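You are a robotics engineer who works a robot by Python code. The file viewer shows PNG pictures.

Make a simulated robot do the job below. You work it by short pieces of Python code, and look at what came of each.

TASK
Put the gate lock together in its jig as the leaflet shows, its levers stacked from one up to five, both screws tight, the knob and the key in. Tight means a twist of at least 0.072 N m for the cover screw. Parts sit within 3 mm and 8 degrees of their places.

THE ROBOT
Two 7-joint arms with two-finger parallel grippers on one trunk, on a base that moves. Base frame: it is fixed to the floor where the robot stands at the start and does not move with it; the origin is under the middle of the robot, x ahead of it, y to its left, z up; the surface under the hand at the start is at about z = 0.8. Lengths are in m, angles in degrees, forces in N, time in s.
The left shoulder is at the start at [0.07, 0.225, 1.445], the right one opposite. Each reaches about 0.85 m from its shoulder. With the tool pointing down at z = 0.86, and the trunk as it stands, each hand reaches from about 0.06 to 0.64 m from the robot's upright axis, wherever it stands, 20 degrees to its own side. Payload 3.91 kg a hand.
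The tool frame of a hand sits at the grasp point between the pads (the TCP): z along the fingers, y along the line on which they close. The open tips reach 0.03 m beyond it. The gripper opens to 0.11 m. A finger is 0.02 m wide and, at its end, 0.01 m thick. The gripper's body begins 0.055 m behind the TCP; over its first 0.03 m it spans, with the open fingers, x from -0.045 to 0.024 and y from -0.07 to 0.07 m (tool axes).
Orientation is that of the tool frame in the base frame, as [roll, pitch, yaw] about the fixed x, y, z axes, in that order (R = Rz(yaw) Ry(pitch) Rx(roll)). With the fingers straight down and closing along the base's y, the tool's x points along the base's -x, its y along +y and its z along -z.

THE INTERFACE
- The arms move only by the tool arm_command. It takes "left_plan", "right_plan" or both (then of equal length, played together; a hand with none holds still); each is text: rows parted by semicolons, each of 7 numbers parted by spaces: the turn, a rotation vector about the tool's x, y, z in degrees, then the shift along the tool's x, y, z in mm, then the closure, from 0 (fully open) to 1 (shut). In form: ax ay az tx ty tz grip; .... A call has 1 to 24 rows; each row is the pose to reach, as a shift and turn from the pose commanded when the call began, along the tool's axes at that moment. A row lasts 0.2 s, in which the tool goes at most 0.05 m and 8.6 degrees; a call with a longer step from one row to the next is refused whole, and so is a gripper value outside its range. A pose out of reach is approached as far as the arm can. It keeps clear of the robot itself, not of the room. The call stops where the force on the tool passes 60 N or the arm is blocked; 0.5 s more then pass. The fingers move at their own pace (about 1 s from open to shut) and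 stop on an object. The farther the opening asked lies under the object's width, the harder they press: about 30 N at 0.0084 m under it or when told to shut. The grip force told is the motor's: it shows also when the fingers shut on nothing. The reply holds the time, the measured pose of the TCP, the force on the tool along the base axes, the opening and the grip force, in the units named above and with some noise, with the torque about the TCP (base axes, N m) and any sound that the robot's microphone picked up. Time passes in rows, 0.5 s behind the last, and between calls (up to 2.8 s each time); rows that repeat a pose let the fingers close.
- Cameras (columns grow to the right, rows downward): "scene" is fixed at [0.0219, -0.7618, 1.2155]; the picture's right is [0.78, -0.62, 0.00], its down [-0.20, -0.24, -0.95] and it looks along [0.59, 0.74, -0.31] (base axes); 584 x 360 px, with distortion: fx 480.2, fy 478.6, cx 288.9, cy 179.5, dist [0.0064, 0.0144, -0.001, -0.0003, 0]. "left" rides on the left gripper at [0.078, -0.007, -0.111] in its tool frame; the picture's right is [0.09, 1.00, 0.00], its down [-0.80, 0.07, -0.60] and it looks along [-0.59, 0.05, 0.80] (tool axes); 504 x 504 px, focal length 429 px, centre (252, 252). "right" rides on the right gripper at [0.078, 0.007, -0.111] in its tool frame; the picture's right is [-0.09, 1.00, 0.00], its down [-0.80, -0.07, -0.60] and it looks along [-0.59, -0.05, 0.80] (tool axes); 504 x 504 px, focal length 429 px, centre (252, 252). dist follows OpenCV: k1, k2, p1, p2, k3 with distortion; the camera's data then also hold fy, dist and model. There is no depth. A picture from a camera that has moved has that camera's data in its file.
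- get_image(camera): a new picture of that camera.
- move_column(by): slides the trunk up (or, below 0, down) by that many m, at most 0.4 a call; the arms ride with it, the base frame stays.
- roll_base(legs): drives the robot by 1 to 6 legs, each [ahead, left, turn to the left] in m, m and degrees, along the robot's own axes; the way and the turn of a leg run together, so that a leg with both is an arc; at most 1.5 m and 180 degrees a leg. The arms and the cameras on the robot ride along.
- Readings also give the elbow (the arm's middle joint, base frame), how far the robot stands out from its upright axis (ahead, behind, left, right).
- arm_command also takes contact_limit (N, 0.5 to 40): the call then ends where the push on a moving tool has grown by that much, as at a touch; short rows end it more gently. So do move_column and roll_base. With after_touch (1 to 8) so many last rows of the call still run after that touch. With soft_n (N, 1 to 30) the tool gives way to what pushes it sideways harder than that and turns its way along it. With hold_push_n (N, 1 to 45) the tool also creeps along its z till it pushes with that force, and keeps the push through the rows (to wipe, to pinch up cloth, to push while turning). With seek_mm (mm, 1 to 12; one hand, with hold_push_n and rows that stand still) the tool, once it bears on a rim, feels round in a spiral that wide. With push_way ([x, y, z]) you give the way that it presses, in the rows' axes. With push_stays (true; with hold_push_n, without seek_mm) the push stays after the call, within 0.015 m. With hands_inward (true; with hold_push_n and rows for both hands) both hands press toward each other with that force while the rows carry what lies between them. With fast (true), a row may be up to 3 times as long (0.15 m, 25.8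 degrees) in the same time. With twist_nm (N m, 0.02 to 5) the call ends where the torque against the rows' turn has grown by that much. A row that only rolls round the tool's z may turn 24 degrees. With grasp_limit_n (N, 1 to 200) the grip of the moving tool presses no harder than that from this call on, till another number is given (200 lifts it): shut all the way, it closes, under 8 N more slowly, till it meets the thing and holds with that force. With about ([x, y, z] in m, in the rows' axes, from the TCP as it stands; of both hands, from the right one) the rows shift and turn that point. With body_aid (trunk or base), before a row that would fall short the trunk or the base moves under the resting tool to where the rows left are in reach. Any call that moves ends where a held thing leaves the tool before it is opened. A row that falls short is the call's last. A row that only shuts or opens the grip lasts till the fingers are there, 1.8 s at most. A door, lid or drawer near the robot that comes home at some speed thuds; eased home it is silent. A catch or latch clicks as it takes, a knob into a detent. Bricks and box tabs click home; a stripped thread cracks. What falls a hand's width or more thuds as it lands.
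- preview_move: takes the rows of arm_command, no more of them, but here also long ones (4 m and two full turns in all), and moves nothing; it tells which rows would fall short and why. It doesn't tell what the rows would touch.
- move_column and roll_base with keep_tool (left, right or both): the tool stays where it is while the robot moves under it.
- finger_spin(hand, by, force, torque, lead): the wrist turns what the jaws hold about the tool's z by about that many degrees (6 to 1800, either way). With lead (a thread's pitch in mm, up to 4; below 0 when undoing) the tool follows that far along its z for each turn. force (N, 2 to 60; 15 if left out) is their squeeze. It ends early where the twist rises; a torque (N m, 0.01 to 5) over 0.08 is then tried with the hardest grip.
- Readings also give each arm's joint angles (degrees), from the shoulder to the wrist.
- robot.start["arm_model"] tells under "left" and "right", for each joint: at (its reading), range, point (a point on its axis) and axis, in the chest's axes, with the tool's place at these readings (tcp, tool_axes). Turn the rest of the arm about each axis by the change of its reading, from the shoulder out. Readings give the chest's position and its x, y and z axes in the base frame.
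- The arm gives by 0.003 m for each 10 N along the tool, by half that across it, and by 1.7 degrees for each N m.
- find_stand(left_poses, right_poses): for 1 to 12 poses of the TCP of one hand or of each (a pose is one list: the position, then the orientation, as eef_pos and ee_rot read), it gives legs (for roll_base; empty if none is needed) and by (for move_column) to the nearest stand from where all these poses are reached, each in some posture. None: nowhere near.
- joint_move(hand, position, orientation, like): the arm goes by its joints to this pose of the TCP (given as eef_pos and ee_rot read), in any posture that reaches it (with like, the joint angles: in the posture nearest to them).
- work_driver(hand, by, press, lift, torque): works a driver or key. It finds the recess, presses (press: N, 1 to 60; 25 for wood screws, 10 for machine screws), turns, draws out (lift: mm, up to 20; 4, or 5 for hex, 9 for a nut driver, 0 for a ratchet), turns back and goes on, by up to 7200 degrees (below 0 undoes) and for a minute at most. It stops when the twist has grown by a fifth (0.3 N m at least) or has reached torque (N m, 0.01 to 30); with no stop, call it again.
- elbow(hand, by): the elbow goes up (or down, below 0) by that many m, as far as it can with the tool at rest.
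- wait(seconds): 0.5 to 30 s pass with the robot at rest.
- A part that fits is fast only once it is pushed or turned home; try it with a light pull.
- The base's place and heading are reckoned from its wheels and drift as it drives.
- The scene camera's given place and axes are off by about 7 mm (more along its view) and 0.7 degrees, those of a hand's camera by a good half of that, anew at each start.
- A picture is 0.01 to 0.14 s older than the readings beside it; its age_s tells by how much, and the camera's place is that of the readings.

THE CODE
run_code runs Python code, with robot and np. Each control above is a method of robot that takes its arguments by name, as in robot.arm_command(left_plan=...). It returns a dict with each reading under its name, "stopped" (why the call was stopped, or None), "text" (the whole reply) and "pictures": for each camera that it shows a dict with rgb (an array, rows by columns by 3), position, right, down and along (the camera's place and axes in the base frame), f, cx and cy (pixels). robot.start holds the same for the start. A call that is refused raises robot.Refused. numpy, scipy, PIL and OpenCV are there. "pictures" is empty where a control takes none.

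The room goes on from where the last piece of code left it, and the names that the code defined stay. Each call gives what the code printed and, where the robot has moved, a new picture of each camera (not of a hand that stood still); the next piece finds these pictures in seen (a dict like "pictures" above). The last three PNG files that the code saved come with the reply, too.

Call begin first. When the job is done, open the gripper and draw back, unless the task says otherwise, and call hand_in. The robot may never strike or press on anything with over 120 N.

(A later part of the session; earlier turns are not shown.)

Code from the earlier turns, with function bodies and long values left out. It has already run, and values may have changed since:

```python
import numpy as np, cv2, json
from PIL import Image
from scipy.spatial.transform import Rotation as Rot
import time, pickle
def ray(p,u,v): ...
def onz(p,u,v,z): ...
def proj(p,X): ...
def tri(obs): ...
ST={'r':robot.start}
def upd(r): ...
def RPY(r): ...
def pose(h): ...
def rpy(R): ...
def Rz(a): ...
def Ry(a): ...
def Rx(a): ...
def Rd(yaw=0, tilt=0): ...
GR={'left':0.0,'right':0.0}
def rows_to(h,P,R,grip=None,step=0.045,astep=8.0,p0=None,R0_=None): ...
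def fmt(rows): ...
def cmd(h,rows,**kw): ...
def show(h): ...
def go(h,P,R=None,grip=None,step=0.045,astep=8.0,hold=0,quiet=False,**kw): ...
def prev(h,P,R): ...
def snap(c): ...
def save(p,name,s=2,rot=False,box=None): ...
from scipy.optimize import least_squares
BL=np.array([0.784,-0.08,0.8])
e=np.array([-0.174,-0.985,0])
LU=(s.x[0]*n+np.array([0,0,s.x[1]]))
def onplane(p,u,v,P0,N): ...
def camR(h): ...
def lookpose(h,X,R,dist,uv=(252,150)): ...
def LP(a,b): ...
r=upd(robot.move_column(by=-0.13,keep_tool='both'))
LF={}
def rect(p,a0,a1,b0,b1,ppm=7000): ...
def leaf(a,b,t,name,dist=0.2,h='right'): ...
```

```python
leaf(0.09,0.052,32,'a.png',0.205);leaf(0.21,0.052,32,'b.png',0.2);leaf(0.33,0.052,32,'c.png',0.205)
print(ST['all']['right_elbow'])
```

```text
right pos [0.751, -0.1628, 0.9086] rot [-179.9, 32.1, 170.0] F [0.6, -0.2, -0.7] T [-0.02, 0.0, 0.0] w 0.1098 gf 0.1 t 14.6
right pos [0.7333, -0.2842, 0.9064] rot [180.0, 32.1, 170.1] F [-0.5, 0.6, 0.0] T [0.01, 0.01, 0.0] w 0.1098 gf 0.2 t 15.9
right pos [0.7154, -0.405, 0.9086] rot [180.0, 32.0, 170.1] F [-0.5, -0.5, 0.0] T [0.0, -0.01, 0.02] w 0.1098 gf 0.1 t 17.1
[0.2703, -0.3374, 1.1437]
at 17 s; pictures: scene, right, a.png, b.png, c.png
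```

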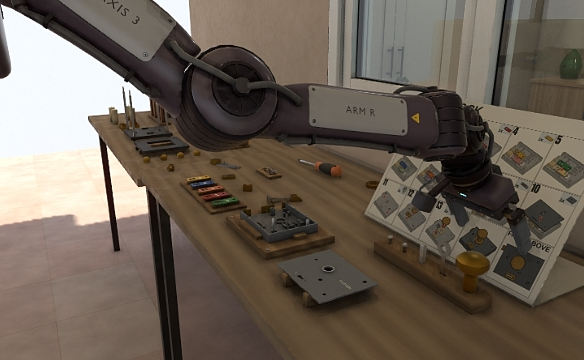

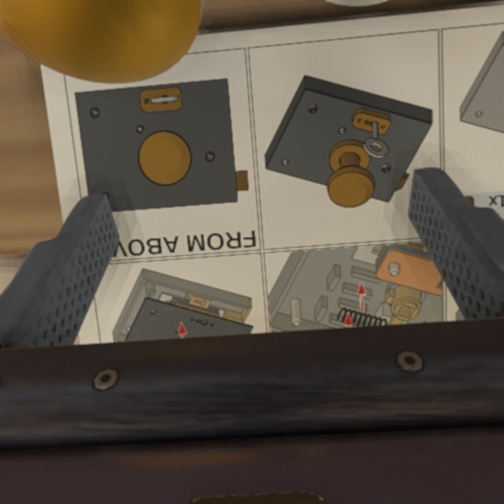

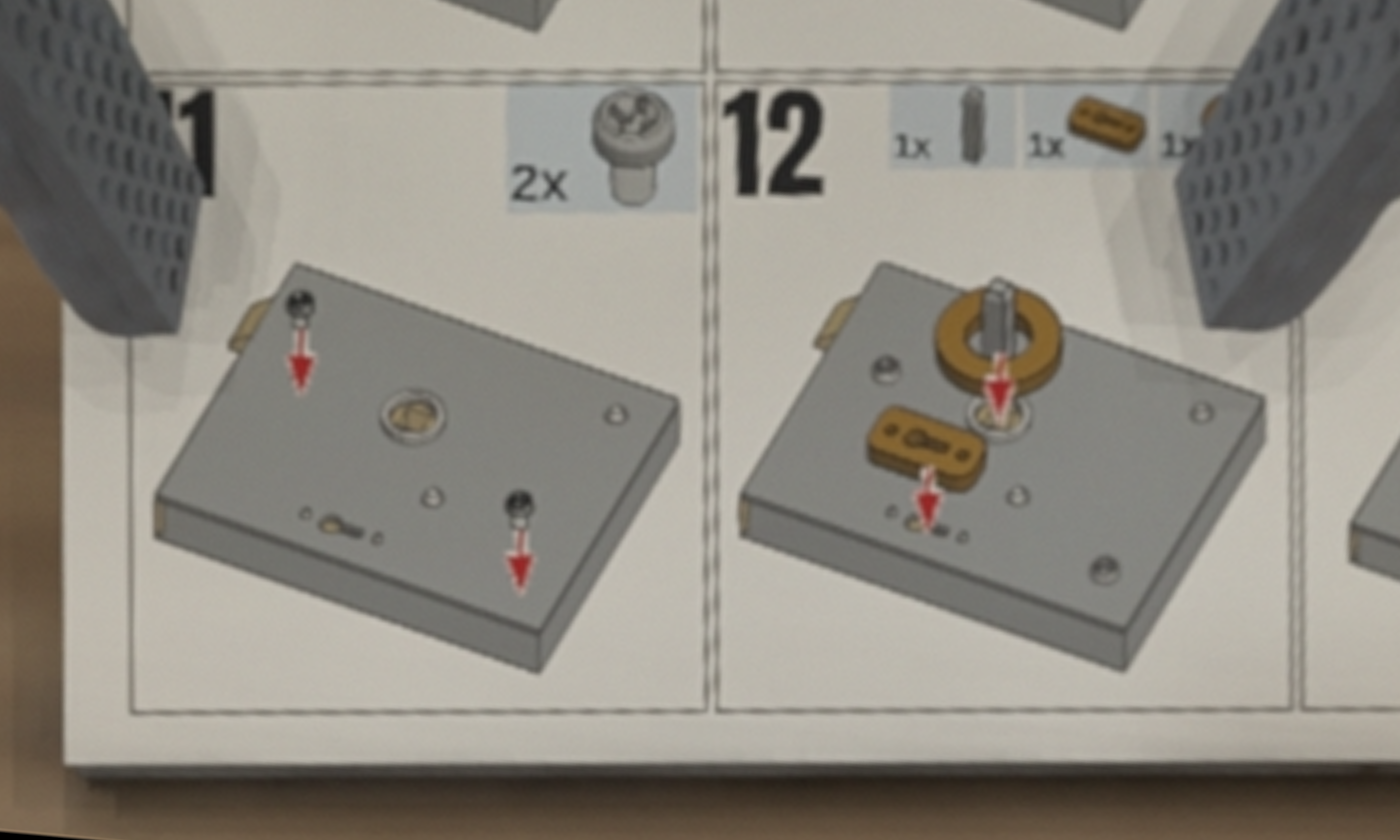

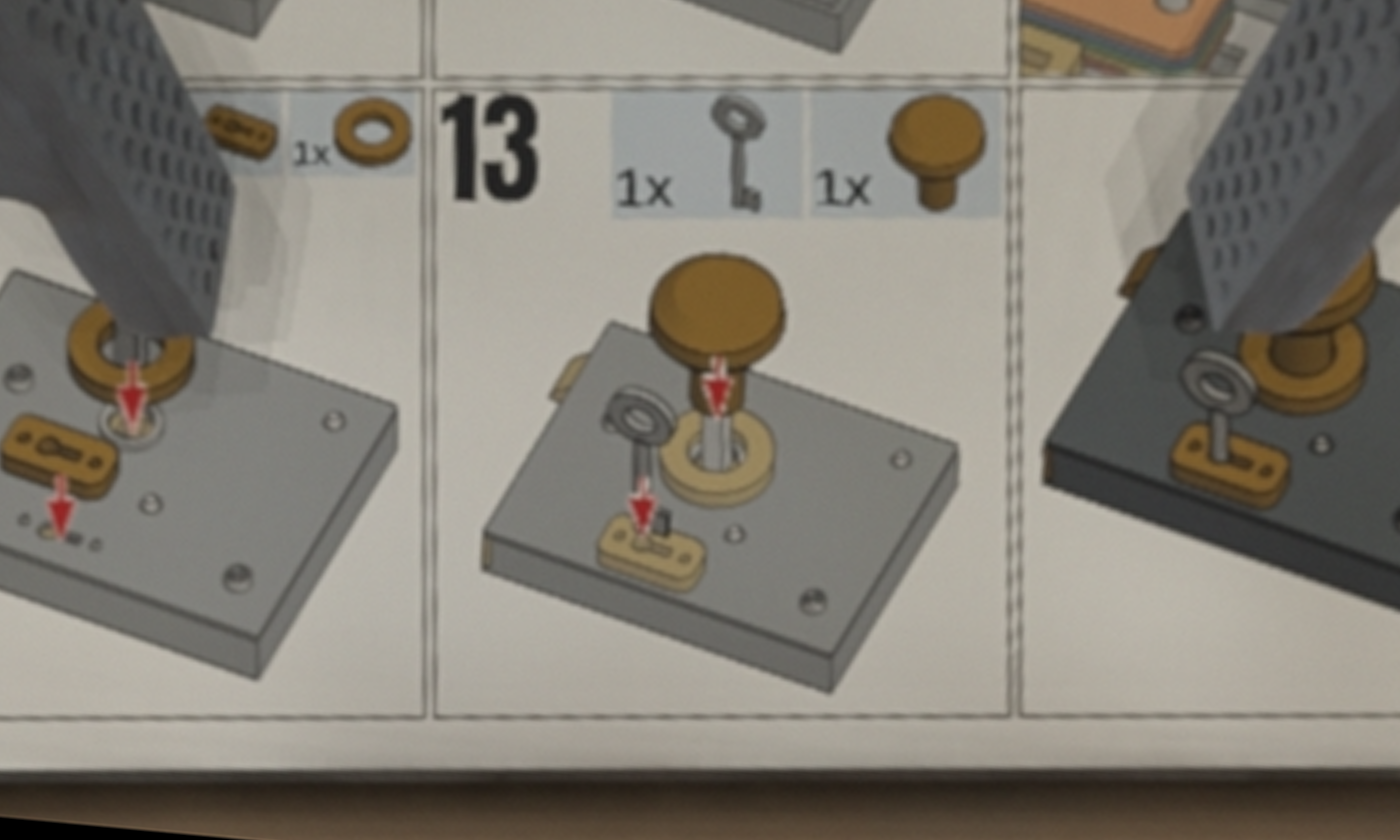

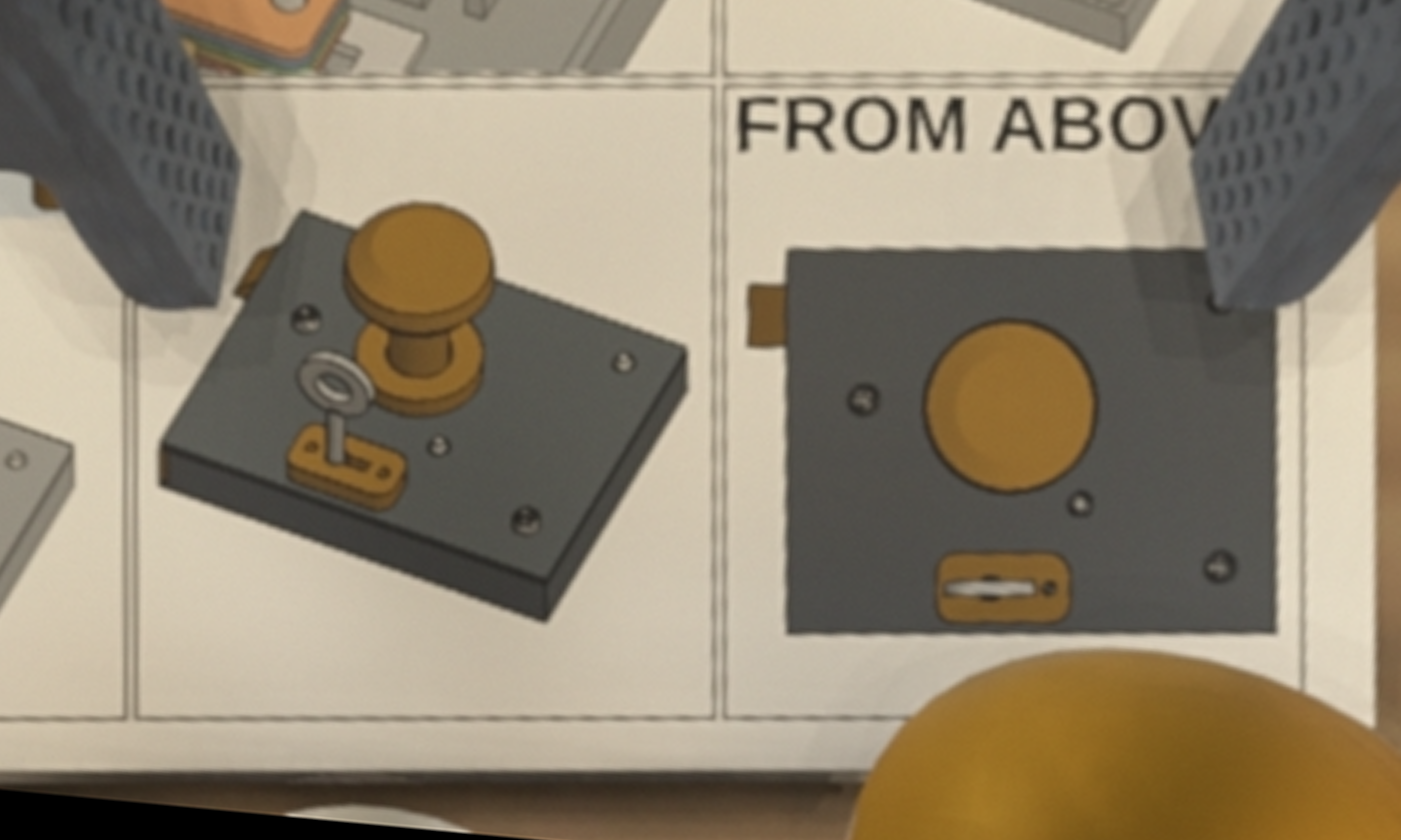

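```python
pickle.dump(LF,open('leaf.pkl','wb'))
go('right',[0.62,-0.39,1.03],Rd(-10,20))
go('right',[0.53,-0.32,1.03],Rd(-10,0),hold=2)
pR=snap('right')
go('left',[0.62,0.27,1.12],Rd(-10,10),hold=2)
pL=snap('left')
save(pR,'a.png',3,True,(0,0,504,340));save(pL,'b.png',3,True,(0,0,504,340))
print(ST['r']['text'])
```

```text
right pos [0.6167, -0.3902, 1.0296] rot [179.7, 20.3, 169.9] F [0.0, 0.3, 0.4] T [0.0, -0.04, -0.01] w 0.1098 gf 0.1 t 18.3
right pos [0.5958, -0.3761, 1.0299] rot [179.7, 15.5, 169.9] F [0.3, 0.3, 0.2] T [0.03, -0.01, 0.0] w 0.1098 gf 0.0 t 19.0
left pos [0.6183, 0.2711, 1.1207] rot [-179.7, 10.0, 170.2] F [-0.7, -0.2, -0.5] T [0.01, 0.03, -0.01] w 0.11 gf 0.1 t 20.5
clock: 20.5
left_eef_pos: [0.6183, 0.2711, 1.1207]
left_ee_rot: [-179.7, 10.0, 170.2]
left_wrist_force: [-0.7, -0.2, -0.5]
left_mean force: [0.53, 0.71, -0.15]
left_torque: [0.01, 0.03, -0.01]
left_grip_width: 0.11
left_grip_force: 0.1
left_joint angles: [-60.9, 146.8, 46.4, 76.7, -59.8, 24.1, 124.1]
left_elbow: [0.3017, 0.3783, 1.4472]
right_eef_pos: [0.5957, -0.376, 1.0302]
right_ee_rot: [179.7, 15.5, 169.9]
right_wrist_force: [0.0, -0.3, 0.3]
right_mean force: [0.21, -0.15, -0.21]
right_torque: [-0.06, 0.02, 0.01]
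right_grip_width: 0.1098
right_grip_force: 0.0
right_joint angles: [38.7, 2.1, 36.7, 75.5, -73.6, -104.6, 47.6]
right_elbow: [0.2719, -0.2494, 1.1111]
left joints allow a turn about the tool's z of: [290.0, -50.0]
trunk travel left (down, up): [-0.831, 0.109]
robot x, y, heading: [0.0006, 0.001, 0.1]
stands out: [0.655, 0.265, 0.457, 0.468]
chest position: [0.0025, -0.0002, 1.3353]
chest axes: [[1.0, 0.0001, -0.0018], [-0.0001, 1.0, 0.0001], [0.0018, -0.0001, 1.0]]
at 21 s; pictures: scene, right, left, a.png, b.png
```

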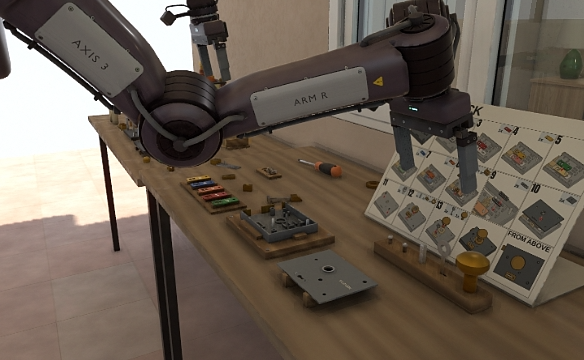

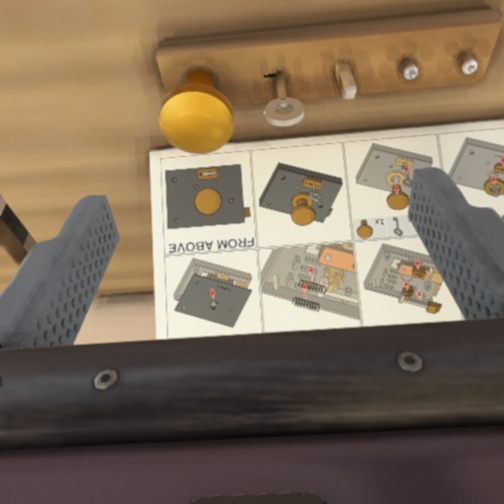

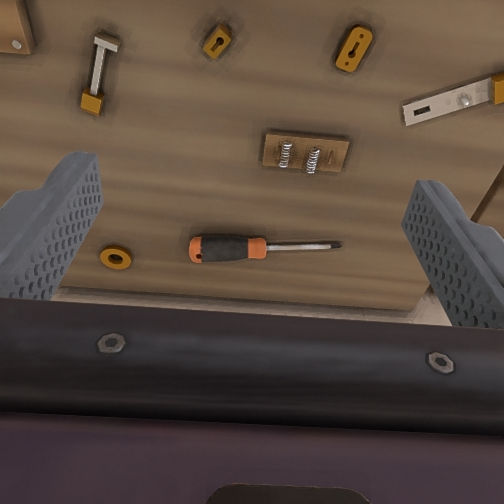

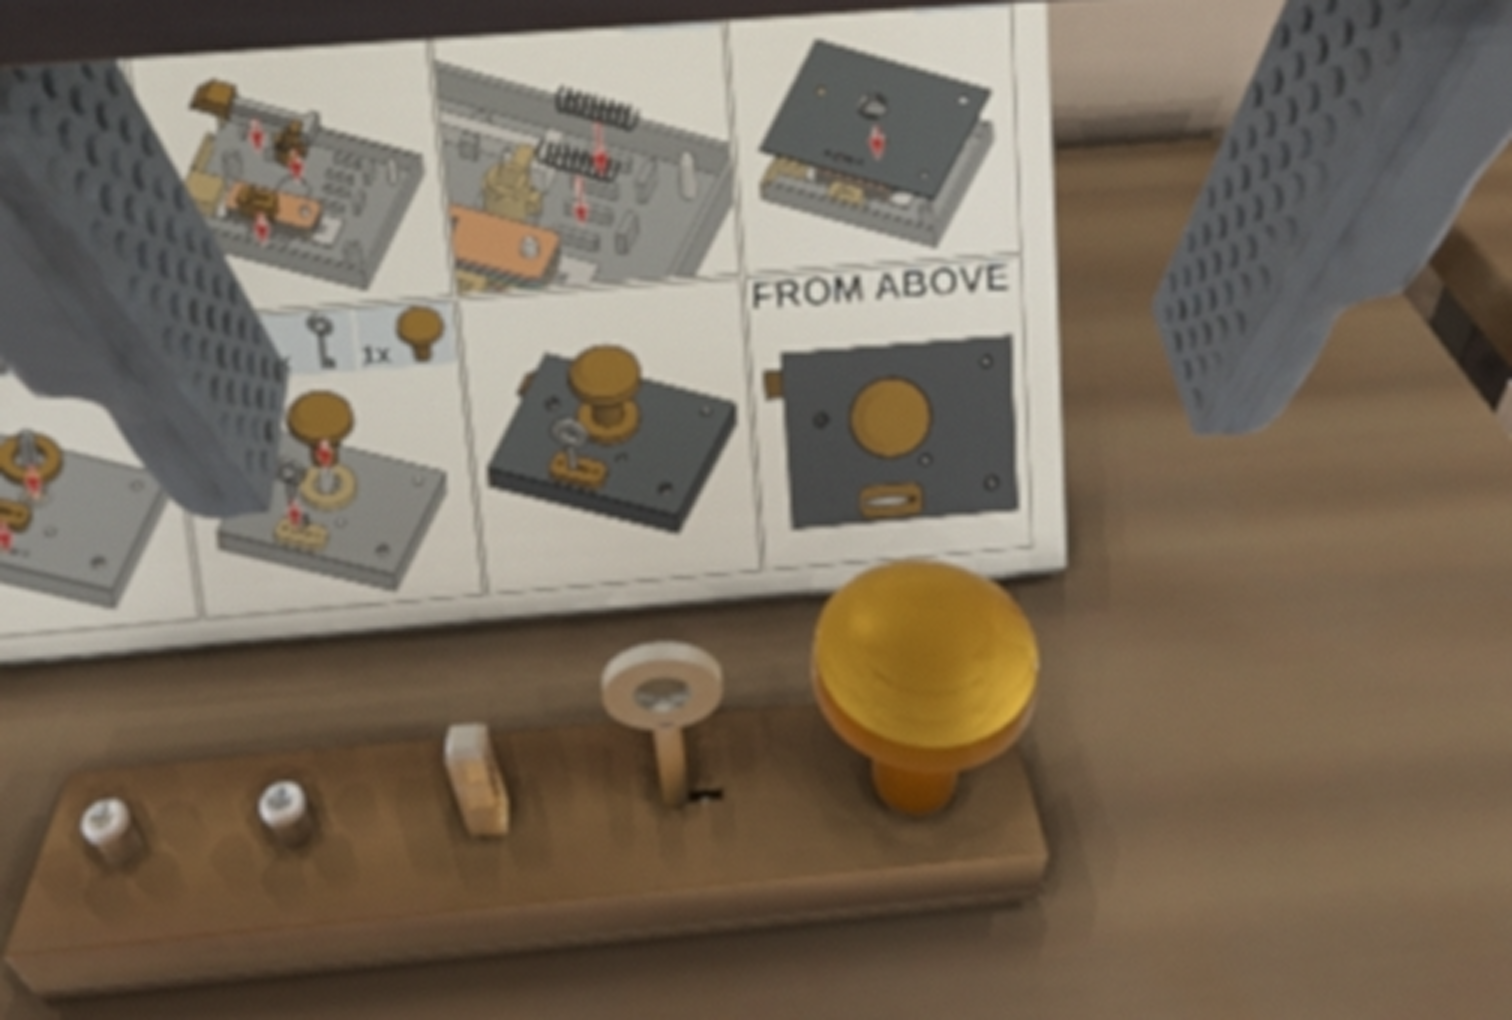

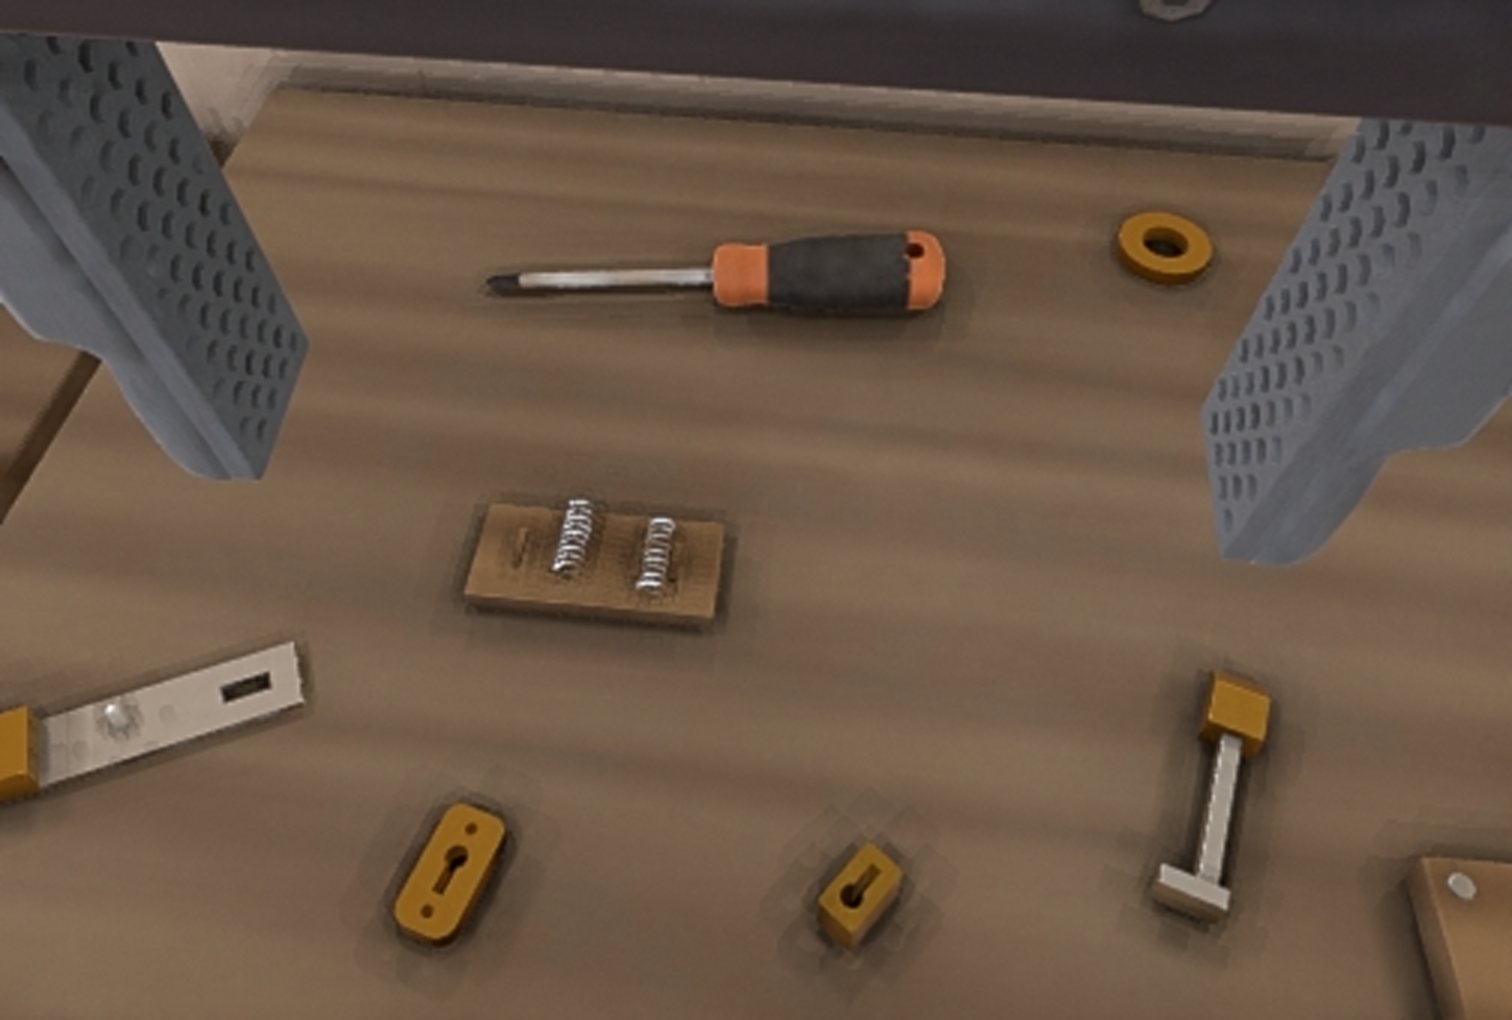

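```python
AM=robot.start['arm_model']
def fk(h,q):
    m=AM[h];R=np.eye(3);t=np.zeros(3);pts=[];axs=[]
    for i in range(7):
        a=np.array(m['axis'][i]);a=a/np.linalg.norm(a);p=np.array(m['point'][i])
        pts.append(R@p+t);axs.append(R@a)
        Ri=Rot.from_rotvec(a*np.radians(q[i]-m['at'][i])).as_matrix()
        t=R@(p-Ri@p)+t;R=R@Ri
    return R@np.array(m['tcp'])+t,R@np.array(m['tool_axes']).T,np.array(pts),np.array(axs)
def chest(): return np.array(ST['all']['chest position']),np.array(ST['all']['chest axes']).T
for h in('left','right'):
    c,C=chest();P,R,pts,_=fk(h,ST['all'][h+'_joint angles']);print(c+C@P,pose(h)[0],rpy(C@R),c+C@pts[3],ST['all'][h+'_elbow'])
def ik(h,P,R,c,C=np.eye(3),q0=None,w=0.0):
    rg=np.array(AM[h]['range']);Pl=C.T@(np.array(P)-c);Rl=C.T@R
    def f(q):
        p,r,_,_=fk(h,q)
        return np.r_[(p-Pl)*1000,Rot.from_matrix(Rl.T@r).as_rotvec()*300,w*((q-rg.mean(1))/(rg[:,1]-rg[:,0])*2)**3]
    s=least_squares(f,np.clip(q0,rg[:,0]+.1,rg[:,1]-.1),bounds=(rg[:,0],rg[:,1]),max_nfev=60)
    return s.x,np.linalg.norm(s.fun[:6])
def iks(h,P,R,c,C=np.eye(3),n=8):
    rg=np.array(AM[h]['range']);out=[];rs=np.random.RandomState(0)
    for i in range(n):
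        q,er=ik(h,P,R,c,C,rs.uniform(rg[:,0],rg[:,1]),w=2)
        if er<1 and not any(np.abs(q-o).max()<10 for o in out): out.append(q)
    return out
t=time.time()
for h in('left','right'):
  for cz in(1.445,1.33):
    for q in iks(h,[0.57,0,0.87],Rd(-10),np.array([0.08,0,cz])): print(h,cz,np.round(q),np.round(fk(h,q)[2][3]+[0.08,0,cz],2))
print(time.time()-t)
def cmd(h,rows,**kw):
    r=robot.arm_command(**{h+'_plan':fmt(rows)},**kw); upd(r); GR[h]=rows[-1][6]
    if r['stopped']: print('STOPPED:',r['stopped'])
    for l in r['text'].split('\n'):
        k=l.split(':')[0]
        if not(k.startswith(('left_','right_','clock','trunk travel','robot x','stands out','chest ')) or 'joints allow' in k): print('  >>',l)
    return r
```

```text
[0.6164 0.2714 1.1203] [0.6183 0.2711 1.1207] [-179.8975   10.1348  170.203 ] [0.3025 0.3761 1.4489] [0.3017, 0.3783, 1.4472]
[ 0.5932 -0.3764  1.0295] [ 0.5957 -0.376   1.0302] [179.5998  15.6527 169.8017] [ 0.2693 -0.2487  1.1111] [0.2719, -0.2494, 1.1111]
left 1.445 [ 33.  -4. -40.  41. -44. -63.  68.] [0.32 0.19 1.2 ]
left 1.33 [ 17.  -9. -27.  75.   2. -94.  16.] [0.25 0.17 1.05]
right 1.445 [ 32.  -4. -39.  42. -42. -64.  85.] [ 0.32 -0.19  1.2 ]
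right 1.33 [  95.   -9. -145.   71.  -37.   20. -172.] [ 0.44 -0.17  1.34]
right 1.33 [ 17.  -9. -25.  75.  -6. -94.  43.] [ 0.25 -0.17  1.05]
3.9916303157806396
at 21 s; pictures: none, as the robot has not moved
```

```python
r=upd(robot.move_column(by=0.109));print(r['stopped'],r['chest position'])
go('right',[0.48,-0.30,1.10],Rd(-10,0))
prev('left',[0.36,0.25,1.12],Rd(0,-45))
go('left',[0.36,0.25,1.12],Rd(0,-45),hold=1)
p=snap('left');save(p,'a.png',2,True);pBase=p
print(ST['all']['left_joint angles'],ST['all']['right_joint angles'])
```

```text
the arm was blocked (arm near the robot's body); the commanded pose is now the measured one [0.0052, 0.0007, 1.3516]
  >> right hand out of reach, approached as far as the arm can: row 1 (row 1: the arm would meet the robot's body; short by 0.035 m and 4.0 degrees)
  >> stops so far: 1
right pos [0.5964, -0.3748, 1.0436] rot [179.6, 15.6, 169.9] F [-0.6, 0.7, 0.0] T [0.02, 0.04, 0.01] w 0.1098 gf 0.0 t 22.0
left hand would fall short: row 4, 5, 6, 7 (row 4: joint 2, 5 at its end (1 is at the shoulder); short by 0.01 m and 3.0 degrees; another posture of the arm reaches the last pose; with body_aid the robot looks for a place from which the rows are in reach)
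  >> left hand out of reach, approached as far as the arm can: row 4 (row 4: joint 2, 5 at its end (1 is at the shoulder); short by 0.011 m and 3.0 degrees)
  >> stops so far: 1
left pos [0.4816, 0.2622, 1.1289] rot [-178.7, -18.1, 174.9] F [-0.1, 0.3, -0.5] T [0.0, 0.0, 0.03] w 0.11 gf 0.0 t 23.2
[-61.4, 146.0, 49.9, 85.1, -84.4, 37.5, 124.5] [39.1, 2.0, 36.8, 75.4, -73.6, -105.0, 47.5]
at 23 s; pictures: scene, right, left, a.png
```

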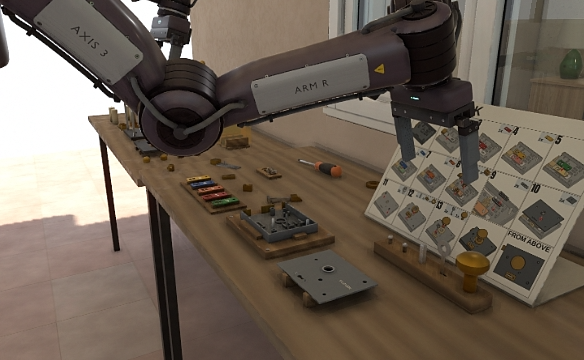

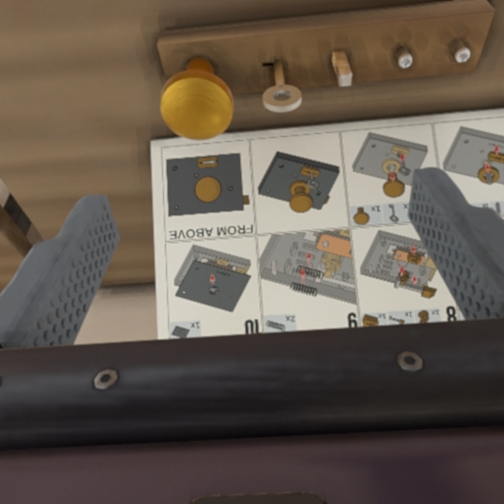

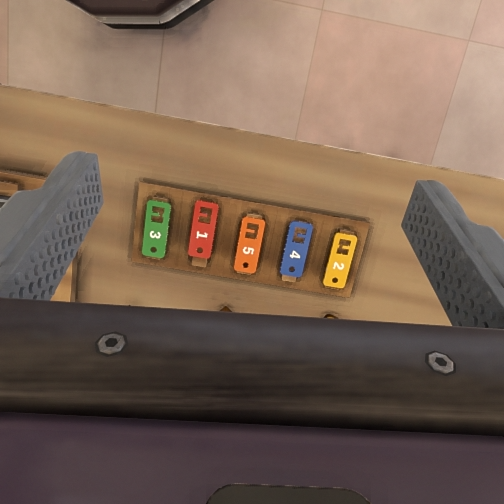

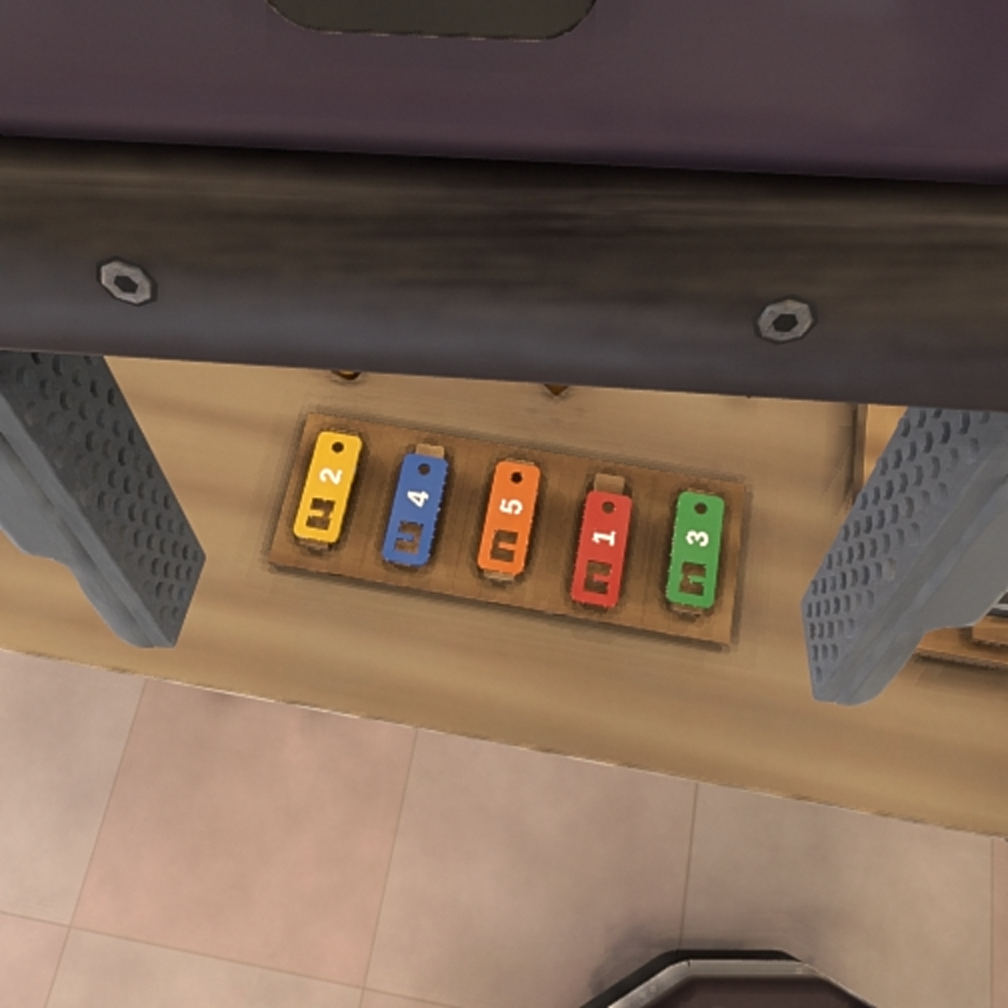

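```python
P,R=pose('right')
prev('right',P+[0,0,0.02],Rd(-10,30))
prev('right',P+[0,0,0.0],Rd(-25,20))
prev('right',P+[0,0,-0.03],Rd(-10,15))
def ikall(h,P,R,c,n=24):
    rg=np.array(AM[h]['range']);out=[];rs=np.random.RandomState(1)
    for i in range(n):
        q,er=ik(h,P,R,c,np.eye(3),rs.uniform(rg[:,0],rg[:,1]),w=0.3)
        if er<1 and not any(np.abs(q-o).max()<15 for o in out): out.append(q)
    return out
for cz in (1.445,1.33,1.2):
  for cx in (0.08,0.2):
    c=np.array([cx,0,cz])
    for q in ikall('left',[0.57,0,0.87],Rd(-10),c,14): print(cx,cz,np.round(q),np.round(fk('left',q)[2][3]+c,2))
```

```text
every row is in reach
every row is in reach
every row is in reach
0.08 1.445 [ 44.  -3. -61.  34. -57. -45.  90.] [0.36 0.19 1.24]
0.08 1.445 [ 23.  -8. -28.  50. -15. -73.  33.] [0.28 0.17 1.18]
0.08 1.445 [ 20. -13. -24.  50.  11. -74.   6.] [0.26 0.15 1.18]
0.08 1.445 [  62.   -8. -116.   35.  -55.    0.  130.] [0.4  0.16 1.3 ]
0.2 1.445 [ 25.   9. -58.  69. -63. -61. 103.] [0.4  0.26 1.18]
0.2 1.445 [ -1.  -5. -36.  77.  23. -78.   3.] [0.28 0.19 1.15]
0.2 1.445 [  55.    8. -105.   70.  -59.  -25.  139.] [0.51 0.25 1.27]
0.08 1.33 [ 58.   5. -75.  57. -80. -33. 125.] [0.4  0.23 1.17]
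0.08 1.33 [ 18. -10. -32.  73.  28. -94.  -5.] [0.26 0.16 1.06]
0.08 1.33 [  78.    3. -113.   64.  -64.   -1.  143.] [0.44 0.22 1.26]
0.2 1.33 [ 64.  14. -97.  89. -76. -25. 154.] [0.53 0.28 1.2 ]
0.2 1.33 [  3.   3. -45.  97.  27. -99.   7.] [0.3  0.22 1.03]
0.08 1.2 [  93.    8. -107.   79.  -75.    6.  151.] [0.45 0.25 1.21]
0.08 1.2 [  25.   -6.  -35.   89.   23. -115.    3.] [0.29 0.18 0.94]
0.2 1.2 [ 121.   -3. -135.  111.  -38.   15. -172.] [0.53 0.2  1.34]
0.2 1.2 [  93.   14. -105.  106.  -75.   -1.  172.] [0.56 0.28 1.21]
at 23 s; pictures: scene
```

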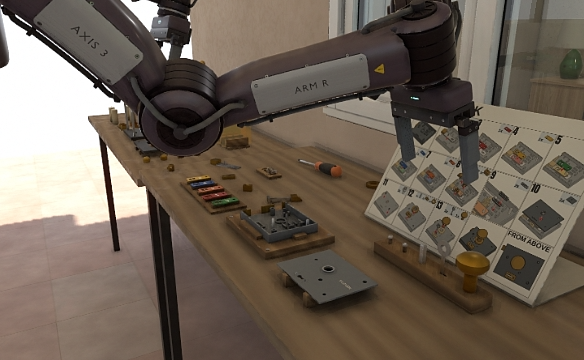

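```python
P,R=pose('right')
go('right',P+[0,0.03,0.0],Rd(-10,32))
print(ST['all']['right_joint angles'])
r=upd(robot.move_column(by=0.094));print(r['stopped'],r['chest position'],r['right_eef_pos'],r['left_eef_pos'],r['trunk travel left (down, up)'])
prev('right',[0.5,-0.27,1.0],Rd(-10,10))
```

```text
>> stops so far: 1
right pos [0.594, -0.3438, 1.0435] rot [-180.0, 31.8, 169.6] F [-0.2, 0.5, 0.8] T [0.0, 0.02, 0.0] w 0.1098 gf 0.1 t 24.3
[20.7, 11.4, 17.7, 93.7, -61.1, -80.0, 54.0]
None [0.0023, -0.0005, 1.4434] [0.5946, -0.3429, 1.1371] [0.4799, 0.2618, 1.2223] [-0.938, 0.002]
every row is in reach
at 26 s; pictures: scene, right, left
```

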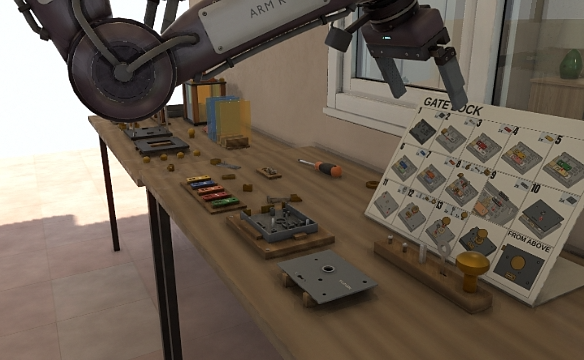

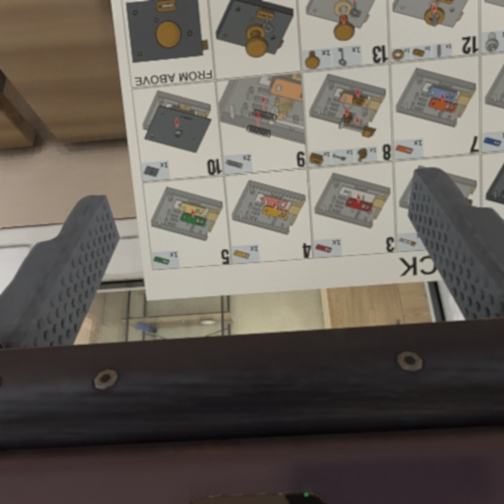

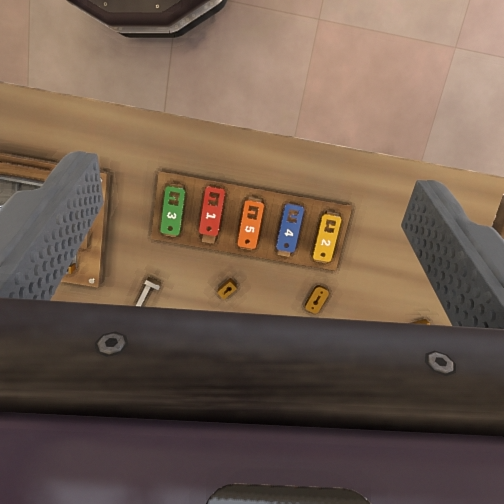

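```python
go('right',[0.5,-0.30,1.02],Rd(-10,10))
print(ST['all']['right_joint angles'])
c,C=chest()
P=[0.46,0.28,1.08];R=Rd(0,15)
q,er=ik('left',P,R,c,C,np.array([5,0,-10,90,0,-90,10.]),w=1);print(q,er)
try:
    r=upd(robot.joint_move(hand='left',position=P,orientation=list(rpy(R)),like=list(q)));print(r['text'])
except robot.Refused as ex: print(ex)
```

```text
>> stops so far: 1
right pos [0.5015, -0.3021, 1.0248] rot [-179.9, 10.4, 170.2] F [-0.5, 0.2, 0.2] T [0.02, 0.01, 0.0] w 0.1098 gf 0.1 t 27.3
[13.3, -2.3, 25.9, 91.3, -66.4, -95.5, 50.1]
[ -1.0744   5.855   -0.8854 113.9192  35.2938 -99.3846 -32.4352] 0.0032190185339423115
it found no way there; nothing moved
at 27 s; pictures: scene, right
```

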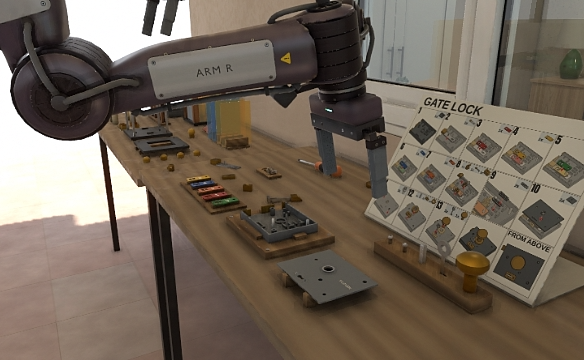

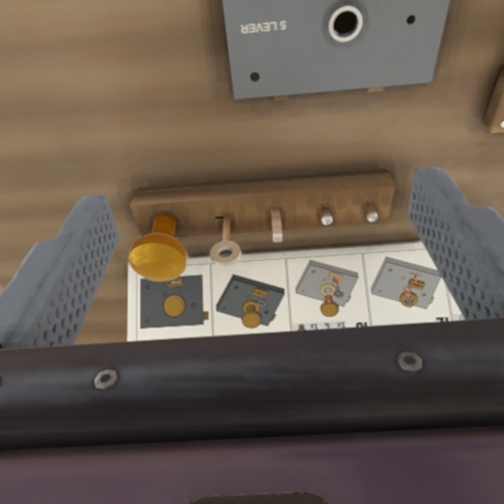

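```python
q0=np.array(ST['all']['left_joint angles']);print(q0)
def path(qa,qb,h='left',n=6):
    c,C=chest()
    for s in np.linspace(0,1,n):
        q=qa+(qb-qa)*s;P,R,pts,_=fk(h,q);print(np.round(q),np.round(c+C@P,2),'z',np.round(C@R[:,2],2),'elbow',np.round(c+C@pts[3],2))
qm=np.array([30,90,-35,85,-50,20,124.]);qm2=np.array([30,30,-40,85,-50,-40,100.]);q1=np.array([10,5,-20,95,0,-85,20.])
path(q0,qm);print();path(qm,qm2);print();path(qm2,q1)
```

```text
[-61.3 146.3  49.1  84.8 -83.7  38.1 124.3]
[-61. 146.  49.  85. -84.  38. 124.] [0.48 0.26 1.22] z [-0.31  0.   -0.95] elbow [0.3  0.38 1.56]
[-43. 135.  32.  85. -77.  34. 124.] [0.5  0.39 1.28] z [-0.07  0.   -1.  ] elbow [0.23 0.43 1.59]
[-25. 124.  15.  85. -70.  31. 124.] [0.49 0.5  1.3 ] z [ 0.14 -0.02 -0.99] elbow [0.16 0.47 1.59]
[ -7. 113.  -1.  85. -63.  27. 124.] [0.47 0.56 1.29] z [ 0.31 -0.08 -0.95] elbow [0.1  0.5  1.55]
[ 12. 101. -18.  85. -57.  24. 124.] [0.48 0.57 1.25] z [ 0.46 -0.17 -0.87] elbow [0.08 0.52 1.5 ]
[ 30.  90. -35.  85. -50.  20. 124.] [0.52 0.52 1.21] z [ 0.57 -0.29 -0.77] elbow [0.09 0.52 1.44]

[ 30.  90. -35.  85. -50.  20. 124.] [0.52 0.52 1.21] z [ 0.57 -0.29 -0.77] elbow [0.09 0.52 1.44]
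[ 30.  78. -36.  85. -50.   8. 119.] [0.55 0.46 1.14] z [ 0.54 -0.29 -0.79] elbow [0.12 0.51 1.39]
[ 30.  66. -37.  85. -50.  -4. 114.] [0.57 0.38 1.09] z [ 0.52 -0.29 -0.81] elbow [0.15 0.49 1.34]
[ 30.  54. -38.  85. -50. -16. 110.] [0.58 0.3  1.05] z [ 0.49 -0.29 -0.82] elbow [0.18 0.46 1.29]
[ 30.  42. -39.  85. -50. -28. 105.] [0.58 0.21 1.02] z [ 0.46 -0.29 -0.84] elbow [0.2  0.42 1.25]
[ 30.  30. -40.  85. -50. -40. 100.] [0.57 0.11 1.02] z [ 0.44 -0.29 -0.85] elbow [0.22 0.36 1.22]

[ 30.  30. -40.  85. -50. -40. 100.] [0.57 0.11 1.02] z [ 0.44 -0.29 -0.85] elbow [0.22 0.36 1.22]
[ 26.  25. -36.  87. -40. -49.  84.] [0.59 0.1  1.03] z [ 0.54 -0.23 -0.81] elbow [0.2  0.34 1.2 ]
[ 22.  20. -32.  89. -30. -58.  68.] [0.6  0.1  1.04] z [ 0.58 -0.14 -0.8 ] elbow [0.19 0.32 1.18]
[ 18.  15. -28.  91. -20. -67.  52.] [0.59 0.1  1.05] z [ 0.56 -0.05 -0.83] elbow [0.18 0.29 1.17]
[ 14.  10. -24.  93. -10. -76.  36.] [0.57 0.11 1.04] z [ 0.47  0.01 -0.88] elbow [0.16 0.27 1.16]
[ 10.   5. -20.  95.   0. -85.  20.] [0.54 0.12 1.03] z [ 0.33  0.03 -0.94] elbow [0.14 0.24 1.15]
at 27 s; pictures: none, as the robot has not moved
```

```python
def jq(h,q):
    c,C=chest();P,R,_,_=fk(h,q)
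    try:
        r=upd(robot.joint_move(hand=h,position=[float(x) for x in c+C@P],orientation=[float(x) for x in rpy(C@R)],like=[float(x) for x in q]))
        print(r['stopped'],r[h+'_joint angles'],r[h+'_eef_pos']);return True
    except robot.Refused as ex: print(ex);return False
for q in [(q0+qm)/2,qm,(qm+qm2)/2,np.array([18,20,-28,91,-20,-67,52.])]:
    if not jq('left',q):break
```

```text
None [-14.9, 117.0, 8.0, 85.4, -68.7, 28.1, 123.5] [0.4751, 0.535, 1.3022]
None [20.3, 90.1, -25.6, 84.9, -49.8, 20.4, 124.0] [0.5224, 0.5213, 1.2074]
None [28.3, 59.9, -35.7, 85.9, -50.2, -10.7, 111.9] [0.5745, 0.343, 1.0623]
None [18.1, 20.4, -28.8, 91.3, -19.9, -67.2, 52.8] [0.5914, 0.1507, 1.0379]
at 36 s; pictures: scene, left
```

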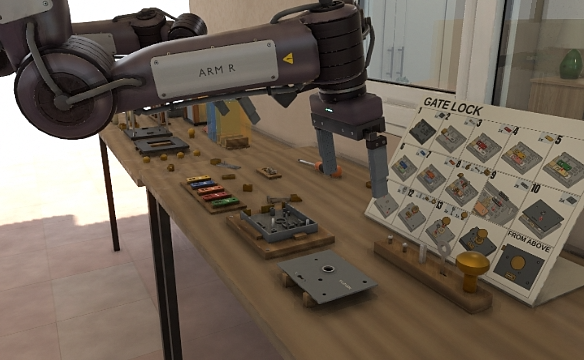

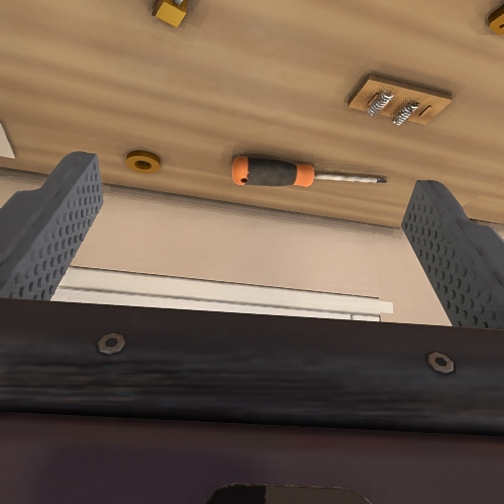

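```python
go('left',[0.45,0.12,0.98],Rd(0,5));print(ST['all']['left_joint angles'])
prev('left',[0.38,0.08,0.97],Rd(170,0));prev('left',[0.38,0.08,0.97],Rd(-150,0))
```

```text
>> stops so far: 1
left pos [0.4545, 0.1211, 0.9786] rot [179.9, 5.0, 179.6] F [-0.1, 0.7, 0.3] T [-0.01, 0.0, 0.0] w 0.11 gf 0.0 t 37.8
[2.1, -1.3, -8.3, 94.9, -37.5, -92.8, 45.3]
every row is in reach
every row is in reach
at 38 s; pictures: scene, left
```

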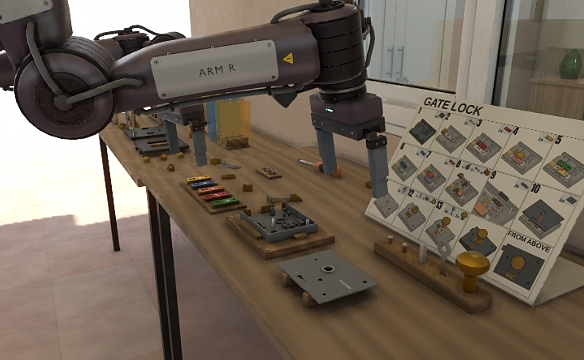

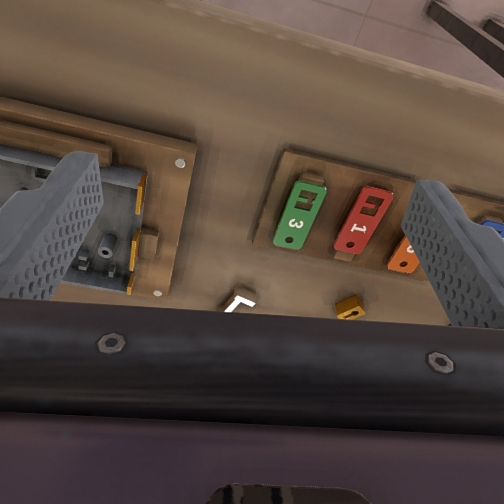

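```python
def cmd(h,rows,**kw):
    r=robot.arm_command(**{h+'_plan':fmt(rows)},**kw); upd(r); GR[h]=rows[-1][6]
    if r['stopped']: print('STOPPED:',r['stopped'])
    for l in r['text'].split('\n'):
        k=l.split(':')[0]
        if not(k.startswith(('left_','right_','clock','trunk travel','robot x','stands out','chest ','stops so far')) or 'joints allow' in k): print('  >>',l)
    return r
go('left',[0.36,0.06,0.97],Rd(-165,0),hold=2);print(ST['all']['left_joint angles'])
p=snap('left');save(p,'a.png',2);pBase=p
```

```text
left pos [0.357, 0.0594, 0.9724] rot [179.7, 0.0, 15.2] F [-0.5, 0.0, 0.1] T [-0.01, -0.01, 0.0] w 0.11 gf 0.0 t 44.1
[-9.2, -1.4, -19.0, 104.1, -36.1, -97.0, -110.3]
at 44 s; pictures: scene, left, a.png
```

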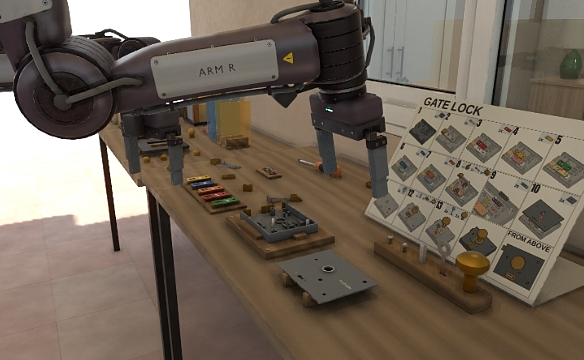

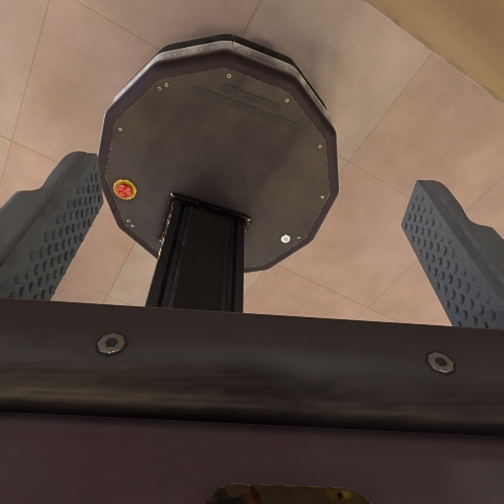

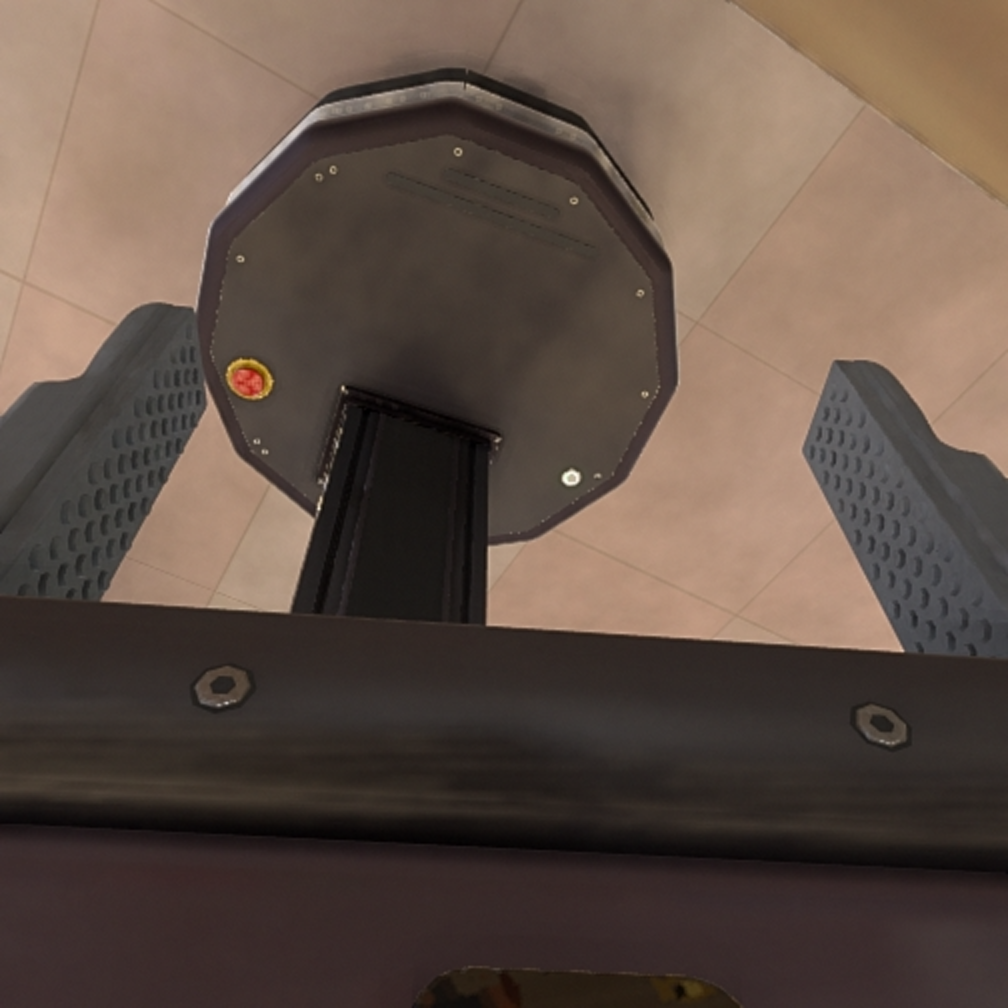

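```python
for uv in[(173,194),(250,220)]: print(onz(pBase,*uv,0.28))
for uv in[(365,0),(504,105)]: print(onz(pBase,*uv,0.8))
go('left',[0.40,0.15,0.97],Rd(-80,3));go('left',[0.40,0.2,0.98],Rd(0,5))
go('right',[0.40,-0.30,0.99],Rd(0,8))
r=upd(robot.roll_base(legs=[[0.2,0,0]]));print(r['text'])
```

```text
[-0.0387  0.0881  0.28  ]
[-0.0442 -0.0875  0.28  ]
[0.4265 0.0138 0.8   ]
[ 0.4049 -0.1021  0.8   ]
left pos [0.4009, 0.1492, 0.9704] rot [-179.9, 2.9, 100.0] F [-0.5, 0.1, -0.2] T [0.01, 0.02, -0.02] w 0.11 gf 0.1 t 46.6
left pos [0.4003, 0.2001, 0.9798] rot [-179.8, 4.9, -179.9] F [-1.1, -0.1, 0.5] T [0.04, -0.02, -0.01] w 0.11 gf 0.0 t 49.3
right pos [0.3974, -0.2978, 0.9868] rot [-180.0, 7.8, -179.9] F [-0.3, -0.7, -0.9] T [0.02, -0.01, 0.0] w 0.1098 gf 0.1 t 50.5
clock: 52.7
left_eef_pos: [0.5973, 0.1994, 0.9794]
left_ee_rot: [-179.9, 4.8, 179.9]
left_wrist_force: [0.0, 0.4, -0.1]
left_torque: [0.02, 0.01, 0.05]
left_grip_width: 0.11
left_grip_force: 0.1
left_joint angles: [-10.9, 4.6, -12.1, 108.5, 27.2, -92.3, -14.5]
left_elbow: [0.2277, 0.2444, 1.1479]
right_eef_pos: [0.5942, -0.2996, 0.9862]
right_ee_rot: [-180.0, 7.7, -180.0]
right_wrist_force: [0.3, -0.6, -0.5]
right_torque: [0.0, 0.01, 0.01]
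right_grip_width: 0.1098
right_grip_force: 0.0
right_joint angles: [-2.5, -9.9, 32.5, 105.0, -69.4, -92.8, 35.6]
right_elbow: [0.2698, -0.1844, 1.1465]
trunk travel left (down, up): [-0.938, 0.002]
robot x, y, heading: [0.196, -0.0011, -0.3]
stands out: [0.441, 0.265, 0.301, 0.394]
chest position: [0.1994, -0.0008, 1.4437]
chest axes: [[1.0, -0.0001, -0.0018], [0.0001, 1.0, 0.0001], [0.0018, -0.0001, 1.0]]
stops so far: 1
at 53 s; pictures: scene, right, left
```

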